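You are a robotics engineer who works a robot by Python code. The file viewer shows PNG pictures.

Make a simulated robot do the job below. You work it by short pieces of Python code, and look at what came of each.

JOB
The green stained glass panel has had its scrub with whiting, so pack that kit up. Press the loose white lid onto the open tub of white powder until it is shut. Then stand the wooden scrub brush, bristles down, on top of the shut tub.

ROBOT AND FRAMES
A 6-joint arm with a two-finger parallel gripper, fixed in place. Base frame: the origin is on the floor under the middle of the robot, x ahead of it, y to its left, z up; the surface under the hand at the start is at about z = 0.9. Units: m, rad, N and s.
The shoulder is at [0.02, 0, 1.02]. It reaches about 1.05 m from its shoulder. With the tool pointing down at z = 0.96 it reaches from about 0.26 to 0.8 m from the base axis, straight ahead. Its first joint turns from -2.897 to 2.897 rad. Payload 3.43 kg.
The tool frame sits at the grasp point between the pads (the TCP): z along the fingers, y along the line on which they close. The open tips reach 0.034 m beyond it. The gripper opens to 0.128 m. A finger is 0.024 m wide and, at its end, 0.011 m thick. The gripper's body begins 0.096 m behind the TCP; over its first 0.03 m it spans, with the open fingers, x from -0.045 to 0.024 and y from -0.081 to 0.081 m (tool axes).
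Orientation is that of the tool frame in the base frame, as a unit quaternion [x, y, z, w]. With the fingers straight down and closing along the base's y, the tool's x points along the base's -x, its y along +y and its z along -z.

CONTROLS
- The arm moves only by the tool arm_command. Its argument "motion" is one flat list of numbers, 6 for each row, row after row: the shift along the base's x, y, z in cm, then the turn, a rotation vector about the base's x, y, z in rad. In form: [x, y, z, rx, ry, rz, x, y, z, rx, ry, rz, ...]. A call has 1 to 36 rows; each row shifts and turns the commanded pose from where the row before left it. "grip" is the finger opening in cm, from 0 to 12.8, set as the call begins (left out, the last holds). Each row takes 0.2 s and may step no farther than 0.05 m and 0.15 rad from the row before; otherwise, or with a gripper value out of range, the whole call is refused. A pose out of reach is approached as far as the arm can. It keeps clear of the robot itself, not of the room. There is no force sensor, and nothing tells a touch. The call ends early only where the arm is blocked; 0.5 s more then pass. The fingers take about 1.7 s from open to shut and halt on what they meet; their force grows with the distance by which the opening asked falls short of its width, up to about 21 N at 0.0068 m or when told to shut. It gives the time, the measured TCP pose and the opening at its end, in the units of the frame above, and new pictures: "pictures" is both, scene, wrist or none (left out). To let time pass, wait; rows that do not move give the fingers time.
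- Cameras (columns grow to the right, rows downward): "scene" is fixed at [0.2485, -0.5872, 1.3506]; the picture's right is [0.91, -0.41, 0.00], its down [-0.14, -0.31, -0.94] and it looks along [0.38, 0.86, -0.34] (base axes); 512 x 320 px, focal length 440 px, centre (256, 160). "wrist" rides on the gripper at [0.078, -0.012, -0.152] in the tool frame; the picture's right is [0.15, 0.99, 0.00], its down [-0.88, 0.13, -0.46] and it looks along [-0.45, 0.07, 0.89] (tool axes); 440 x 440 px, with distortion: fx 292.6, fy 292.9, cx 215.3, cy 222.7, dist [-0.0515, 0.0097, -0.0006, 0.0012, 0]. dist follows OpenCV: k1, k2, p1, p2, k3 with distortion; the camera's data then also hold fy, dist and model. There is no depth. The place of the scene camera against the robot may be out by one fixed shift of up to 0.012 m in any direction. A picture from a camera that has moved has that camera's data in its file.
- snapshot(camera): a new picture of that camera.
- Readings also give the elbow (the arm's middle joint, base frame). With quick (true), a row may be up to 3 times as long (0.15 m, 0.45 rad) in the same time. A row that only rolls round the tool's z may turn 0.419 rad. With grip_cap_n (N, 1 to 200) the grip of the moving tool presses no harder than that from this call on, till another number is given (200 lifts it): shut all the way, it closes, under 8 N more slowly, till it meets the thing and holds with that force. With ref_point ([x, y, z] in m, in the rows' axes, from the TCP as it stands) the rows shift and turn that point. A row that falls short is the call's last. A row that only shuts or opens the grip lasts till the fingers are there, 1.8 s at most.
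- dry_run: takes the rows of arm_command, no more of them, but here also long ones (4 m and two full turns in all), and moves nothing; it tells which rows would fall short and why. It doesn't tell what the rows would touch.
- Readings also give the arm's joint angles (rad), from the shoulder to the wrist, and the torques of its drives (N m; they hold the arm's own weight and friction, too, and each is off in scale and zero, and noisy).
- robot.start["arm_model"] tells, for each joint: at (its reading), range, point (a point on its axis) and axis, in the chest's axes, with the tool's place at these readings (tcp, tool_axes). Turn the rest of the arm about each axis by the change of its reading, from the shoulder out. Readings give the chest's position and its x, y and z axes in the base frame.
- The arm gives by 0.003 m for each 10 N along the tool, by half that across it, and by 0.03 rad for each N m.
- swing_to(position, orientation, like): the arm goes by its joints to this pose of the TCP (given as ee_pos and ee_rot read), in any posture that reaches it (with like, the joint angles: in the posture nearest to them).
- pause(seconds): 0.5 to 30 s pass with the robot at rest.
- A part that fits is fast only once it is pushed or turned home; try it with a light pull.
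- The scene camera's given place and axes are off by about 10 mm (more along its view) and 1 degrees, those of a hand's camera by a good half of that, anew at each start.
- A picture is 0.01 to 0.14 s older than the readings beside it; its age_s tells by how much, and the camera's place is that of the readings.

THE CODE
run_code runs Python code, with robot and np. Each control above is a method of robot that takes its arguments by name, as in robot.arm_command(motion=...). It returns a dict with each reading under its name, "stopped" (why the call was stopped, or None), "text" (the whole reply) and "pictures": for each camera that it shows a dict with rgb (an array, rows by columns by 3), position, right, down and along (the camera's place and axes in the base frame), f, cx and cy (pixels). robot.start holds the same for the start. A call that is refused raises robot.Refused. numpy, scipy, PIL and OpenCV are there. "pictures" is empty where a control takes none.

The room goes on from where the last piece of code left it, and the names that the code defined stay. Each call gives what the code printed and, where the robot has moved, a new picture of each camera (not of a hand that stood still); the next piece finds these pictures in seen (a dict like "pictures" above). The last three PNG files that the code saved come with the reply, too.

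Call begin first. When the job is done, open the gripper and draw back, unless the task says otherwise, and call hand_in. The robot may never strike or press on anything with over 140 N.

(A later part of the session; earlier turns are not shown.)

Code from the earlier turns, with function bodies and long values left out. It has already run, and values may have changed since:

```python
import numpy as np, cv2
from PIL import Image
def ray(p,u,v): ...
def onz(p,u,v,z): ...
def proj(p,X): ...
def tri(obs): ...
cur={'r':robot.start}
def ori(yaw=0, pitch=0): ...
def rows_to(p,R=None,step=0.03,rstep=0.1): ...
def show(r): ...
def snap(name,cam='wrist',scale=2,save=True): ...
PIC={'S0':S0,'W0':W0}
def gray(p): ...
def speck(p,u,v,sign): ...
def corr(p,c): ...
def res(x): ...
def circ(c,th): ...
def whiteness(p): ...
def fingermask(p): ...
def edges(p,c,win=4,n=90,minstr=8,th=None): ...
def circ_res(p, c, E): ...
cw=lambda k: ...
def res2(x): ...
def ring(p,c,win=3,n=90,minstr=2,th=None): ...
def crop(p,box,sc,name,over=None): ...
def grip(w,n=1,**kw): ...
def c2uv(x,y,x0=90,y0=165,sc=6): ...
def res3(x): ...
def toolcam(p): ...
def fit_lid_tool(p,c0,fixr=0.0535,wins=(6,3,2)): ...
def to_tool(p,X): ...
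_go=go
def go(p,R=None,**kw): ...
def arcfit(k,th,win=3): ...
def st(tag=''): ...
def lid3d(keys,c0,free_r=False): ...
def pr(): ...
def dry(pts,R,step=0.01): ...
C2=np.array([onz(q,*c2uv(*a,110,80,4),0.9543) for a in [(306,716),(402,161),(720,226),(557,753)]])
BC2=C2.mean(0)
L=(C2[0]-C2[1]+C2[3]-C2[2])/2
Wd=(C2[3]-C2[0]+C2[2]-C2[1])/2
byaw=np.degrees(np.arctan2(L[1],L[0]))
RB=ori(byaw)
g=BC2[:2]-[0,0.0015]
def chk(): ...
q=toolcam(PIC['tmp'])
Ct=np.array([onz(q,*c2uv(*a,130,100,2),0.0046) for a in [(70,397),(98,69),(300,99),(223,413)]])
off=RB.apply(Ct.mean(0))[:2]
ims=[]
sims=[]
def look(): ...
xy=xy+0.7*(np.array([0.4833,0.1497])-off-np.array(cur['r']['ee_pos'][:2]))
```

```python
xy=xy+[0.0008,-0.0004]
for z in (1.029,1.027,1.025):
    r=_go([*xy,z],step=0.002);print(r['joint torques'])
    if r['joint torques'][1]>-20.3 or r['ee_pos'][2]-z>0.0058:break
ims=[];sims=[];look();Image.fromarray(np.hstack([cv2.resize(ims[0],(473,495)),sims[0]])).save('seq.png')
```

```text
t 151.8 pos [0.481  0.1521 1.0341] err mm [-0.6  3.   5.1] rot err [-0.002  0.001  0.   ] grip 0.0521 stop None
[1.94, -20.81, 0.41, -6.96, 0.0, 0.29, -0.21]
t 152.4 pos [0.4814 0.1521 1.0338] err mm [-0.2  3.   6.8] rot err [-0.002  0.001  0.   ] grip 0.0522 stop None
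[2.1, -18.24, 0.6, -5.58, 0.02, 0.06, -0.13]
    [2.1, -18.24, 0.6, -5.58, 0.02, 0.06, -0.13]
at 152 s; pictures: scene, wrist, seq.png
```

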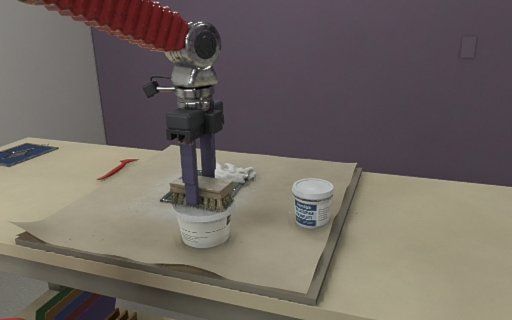

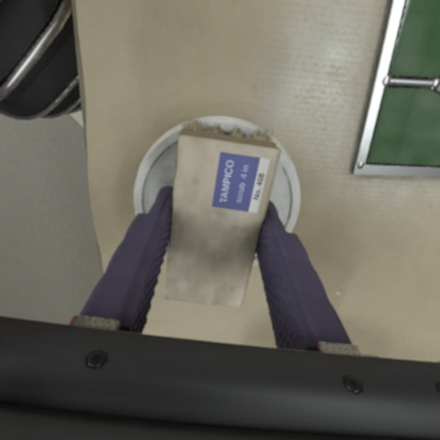

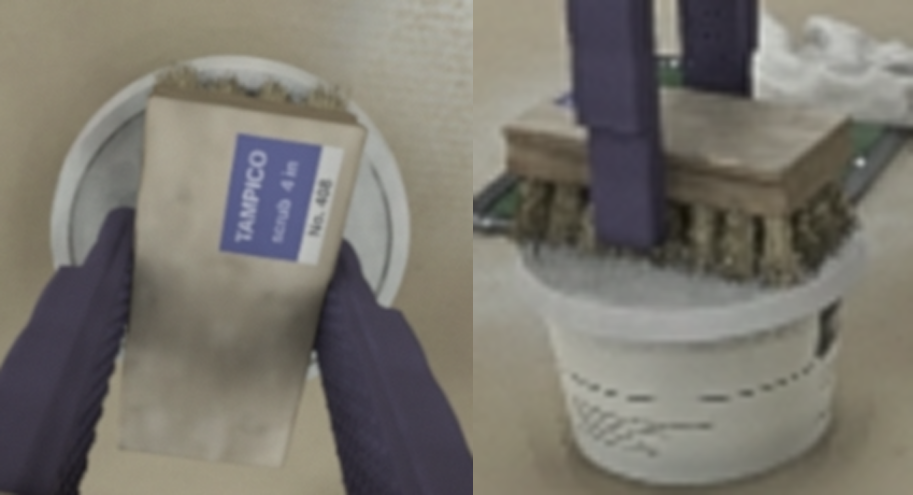

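```python
_go([*xy,1.029],step=0.002)
grip(8.5,3);grip(12.8,1)
go([*xy,1.13],step=0.012);snap('E0')
go([0.40,0.30,1.17],ori(-48),step=0.025)
go([0.31,0.38,1.16],ori(0),step=0.025)
cur['r']=robot.pause(seconds=3)
SE=snap('SE','scene',scale=3)
crop(SE,(155,155,255,260),9,'ez')
```

```text
t 153.1 pos [0.4821 0.1519 1.0328] err mm [0.5 2.8 3.8] rot err [-0.002  0.001  0.   ] grip 0.0519 stop None
t 154.6 pos [0.4822 0.1522 1.033 ] err mm [0.6 3.1 4. ] rot err [-0.002  0.001  0.   ] grip 0.0853 stop None
t 155.8 pos [0.4825 0.1523 1.0326] err mm [0.9 3.2 3.6] rot err [-0.002  0.001  0.   ] grip 0.128 stop None
t 158.0 pos [0.4819 0.1509 1.1329] err mm [0.3 1.8 2.9] rot err [-0.002  0.001  0.   ] grip 0.128 stop None
t 160.1 pos [0.4001 0.3036 1.1751] err mm [0.1 3.6 5.1] rot err [-0.004  0.002 -0.007] grip 0.128 stop None
t 162.2 pos [0.3093 0.3832 1.1644] err mm [-0.7  3.2  4.4] rot err [-0.002 -0.002  0.004] grip 0.128 stop None
at 165 s; pictures: scene, wrist, E0.png, SE.png, ez.png
```

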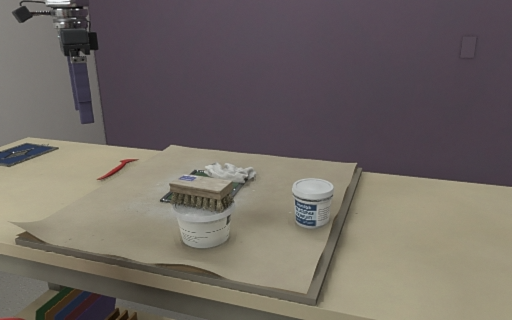

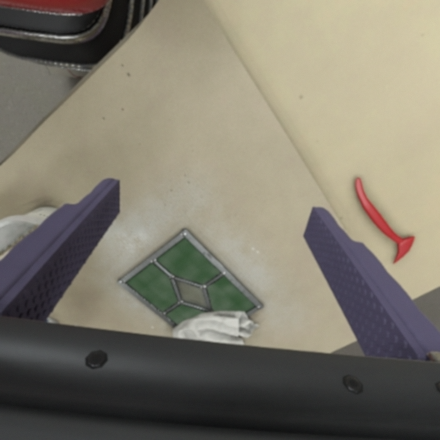

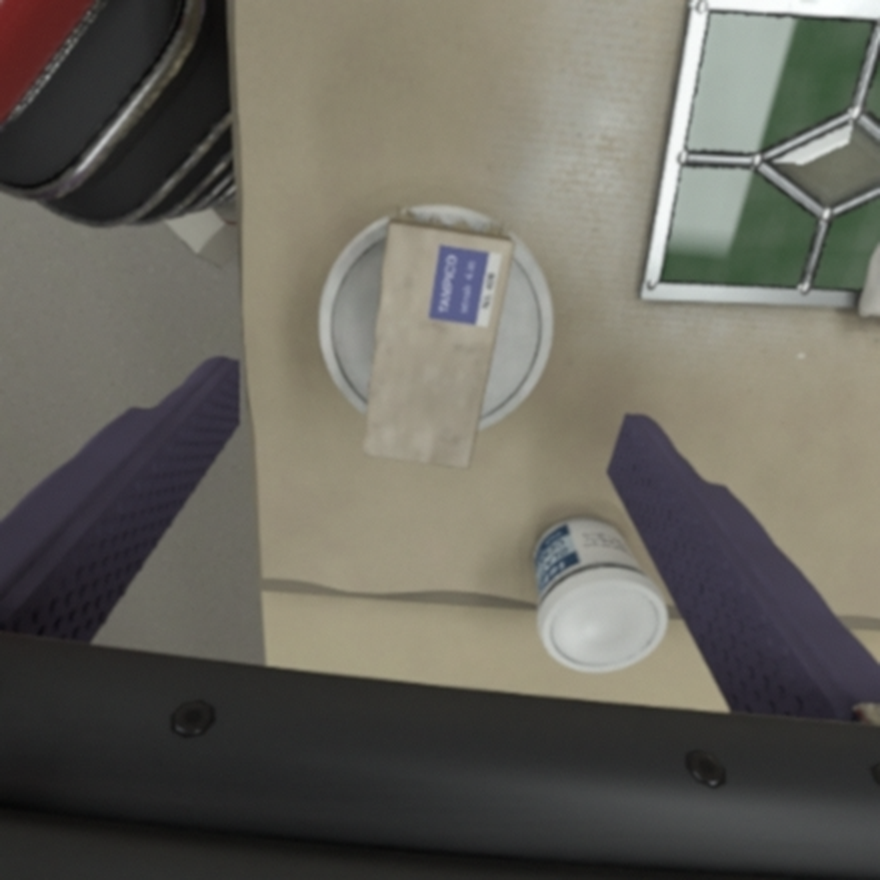

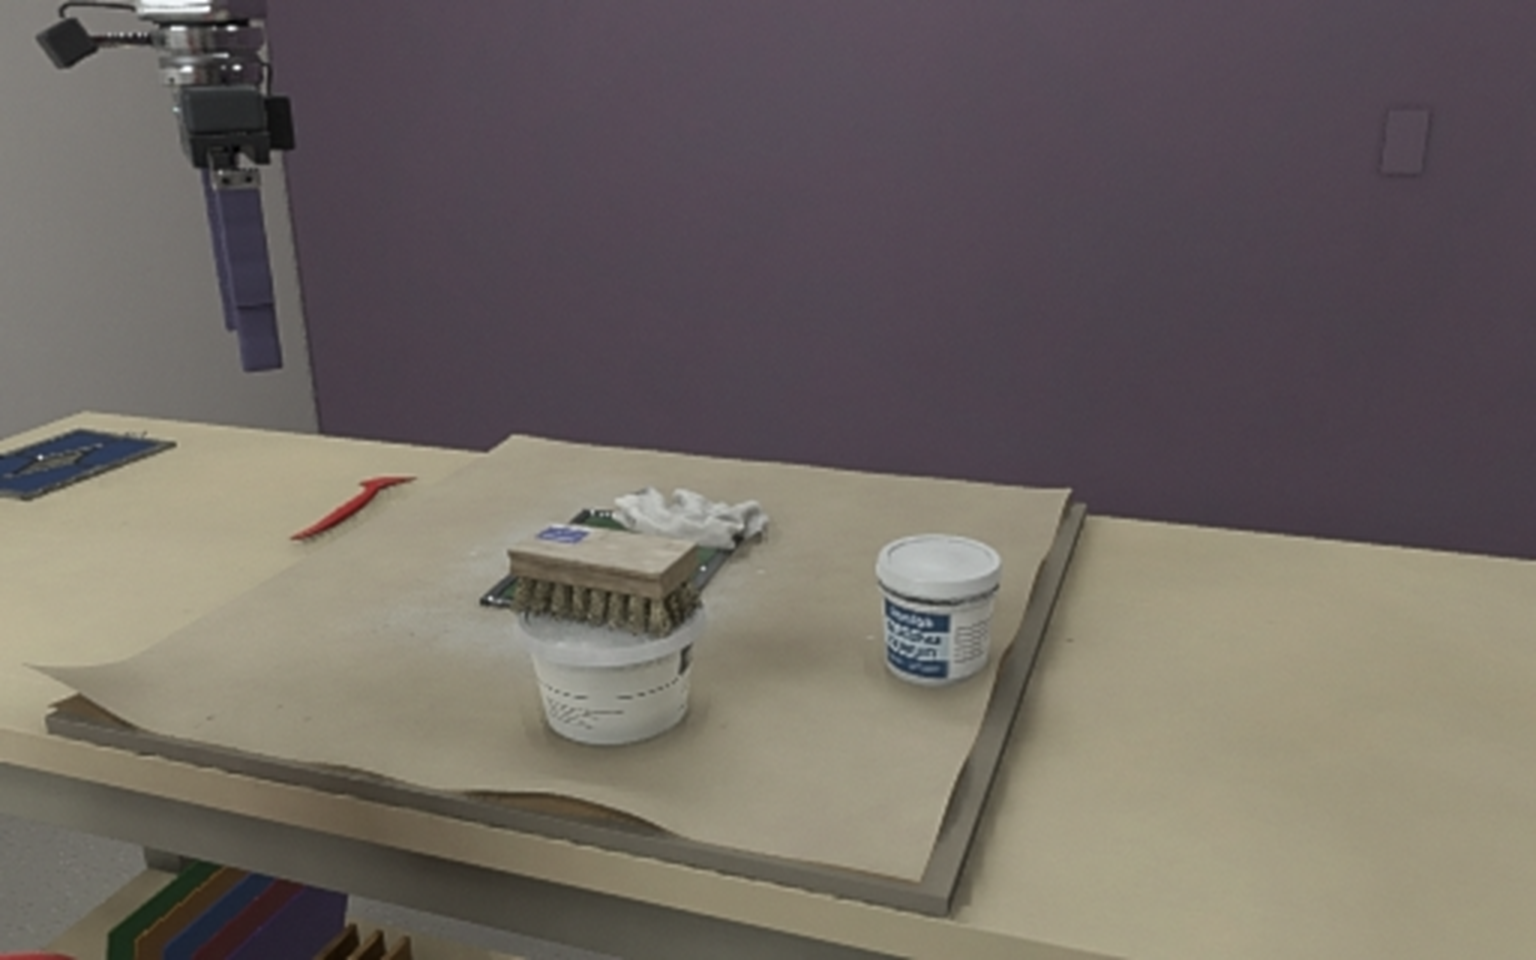

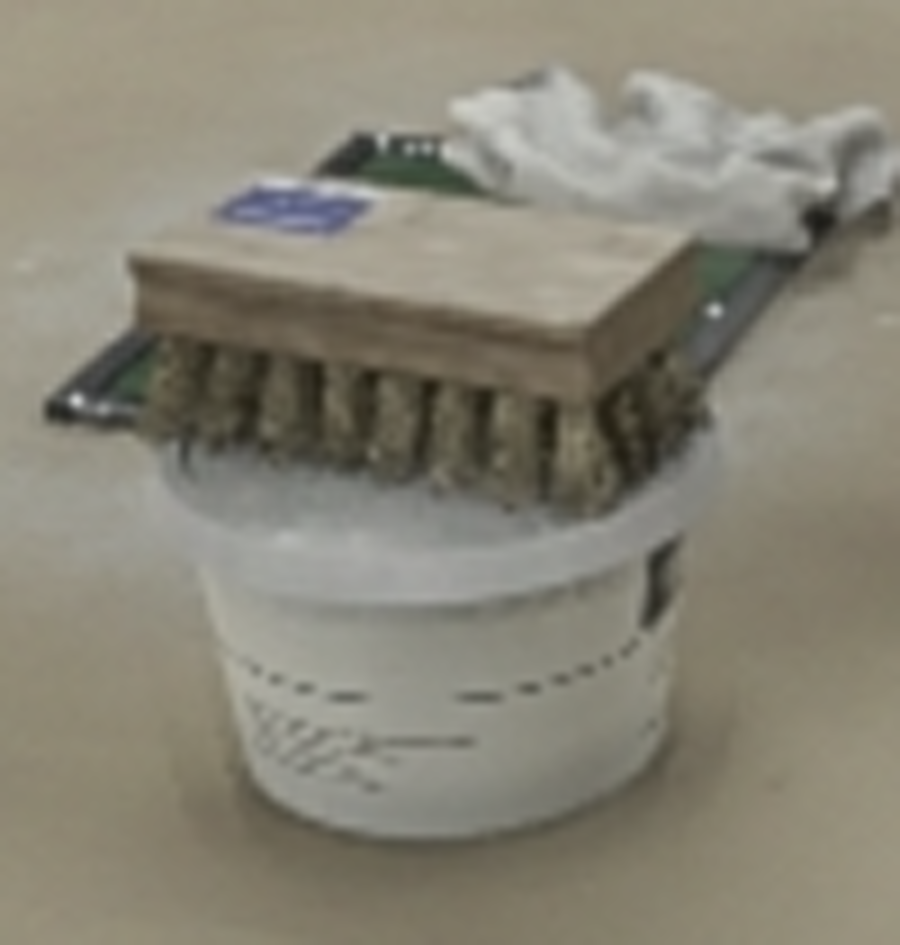

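Request:
hand_in()

```text
Handed in.
```

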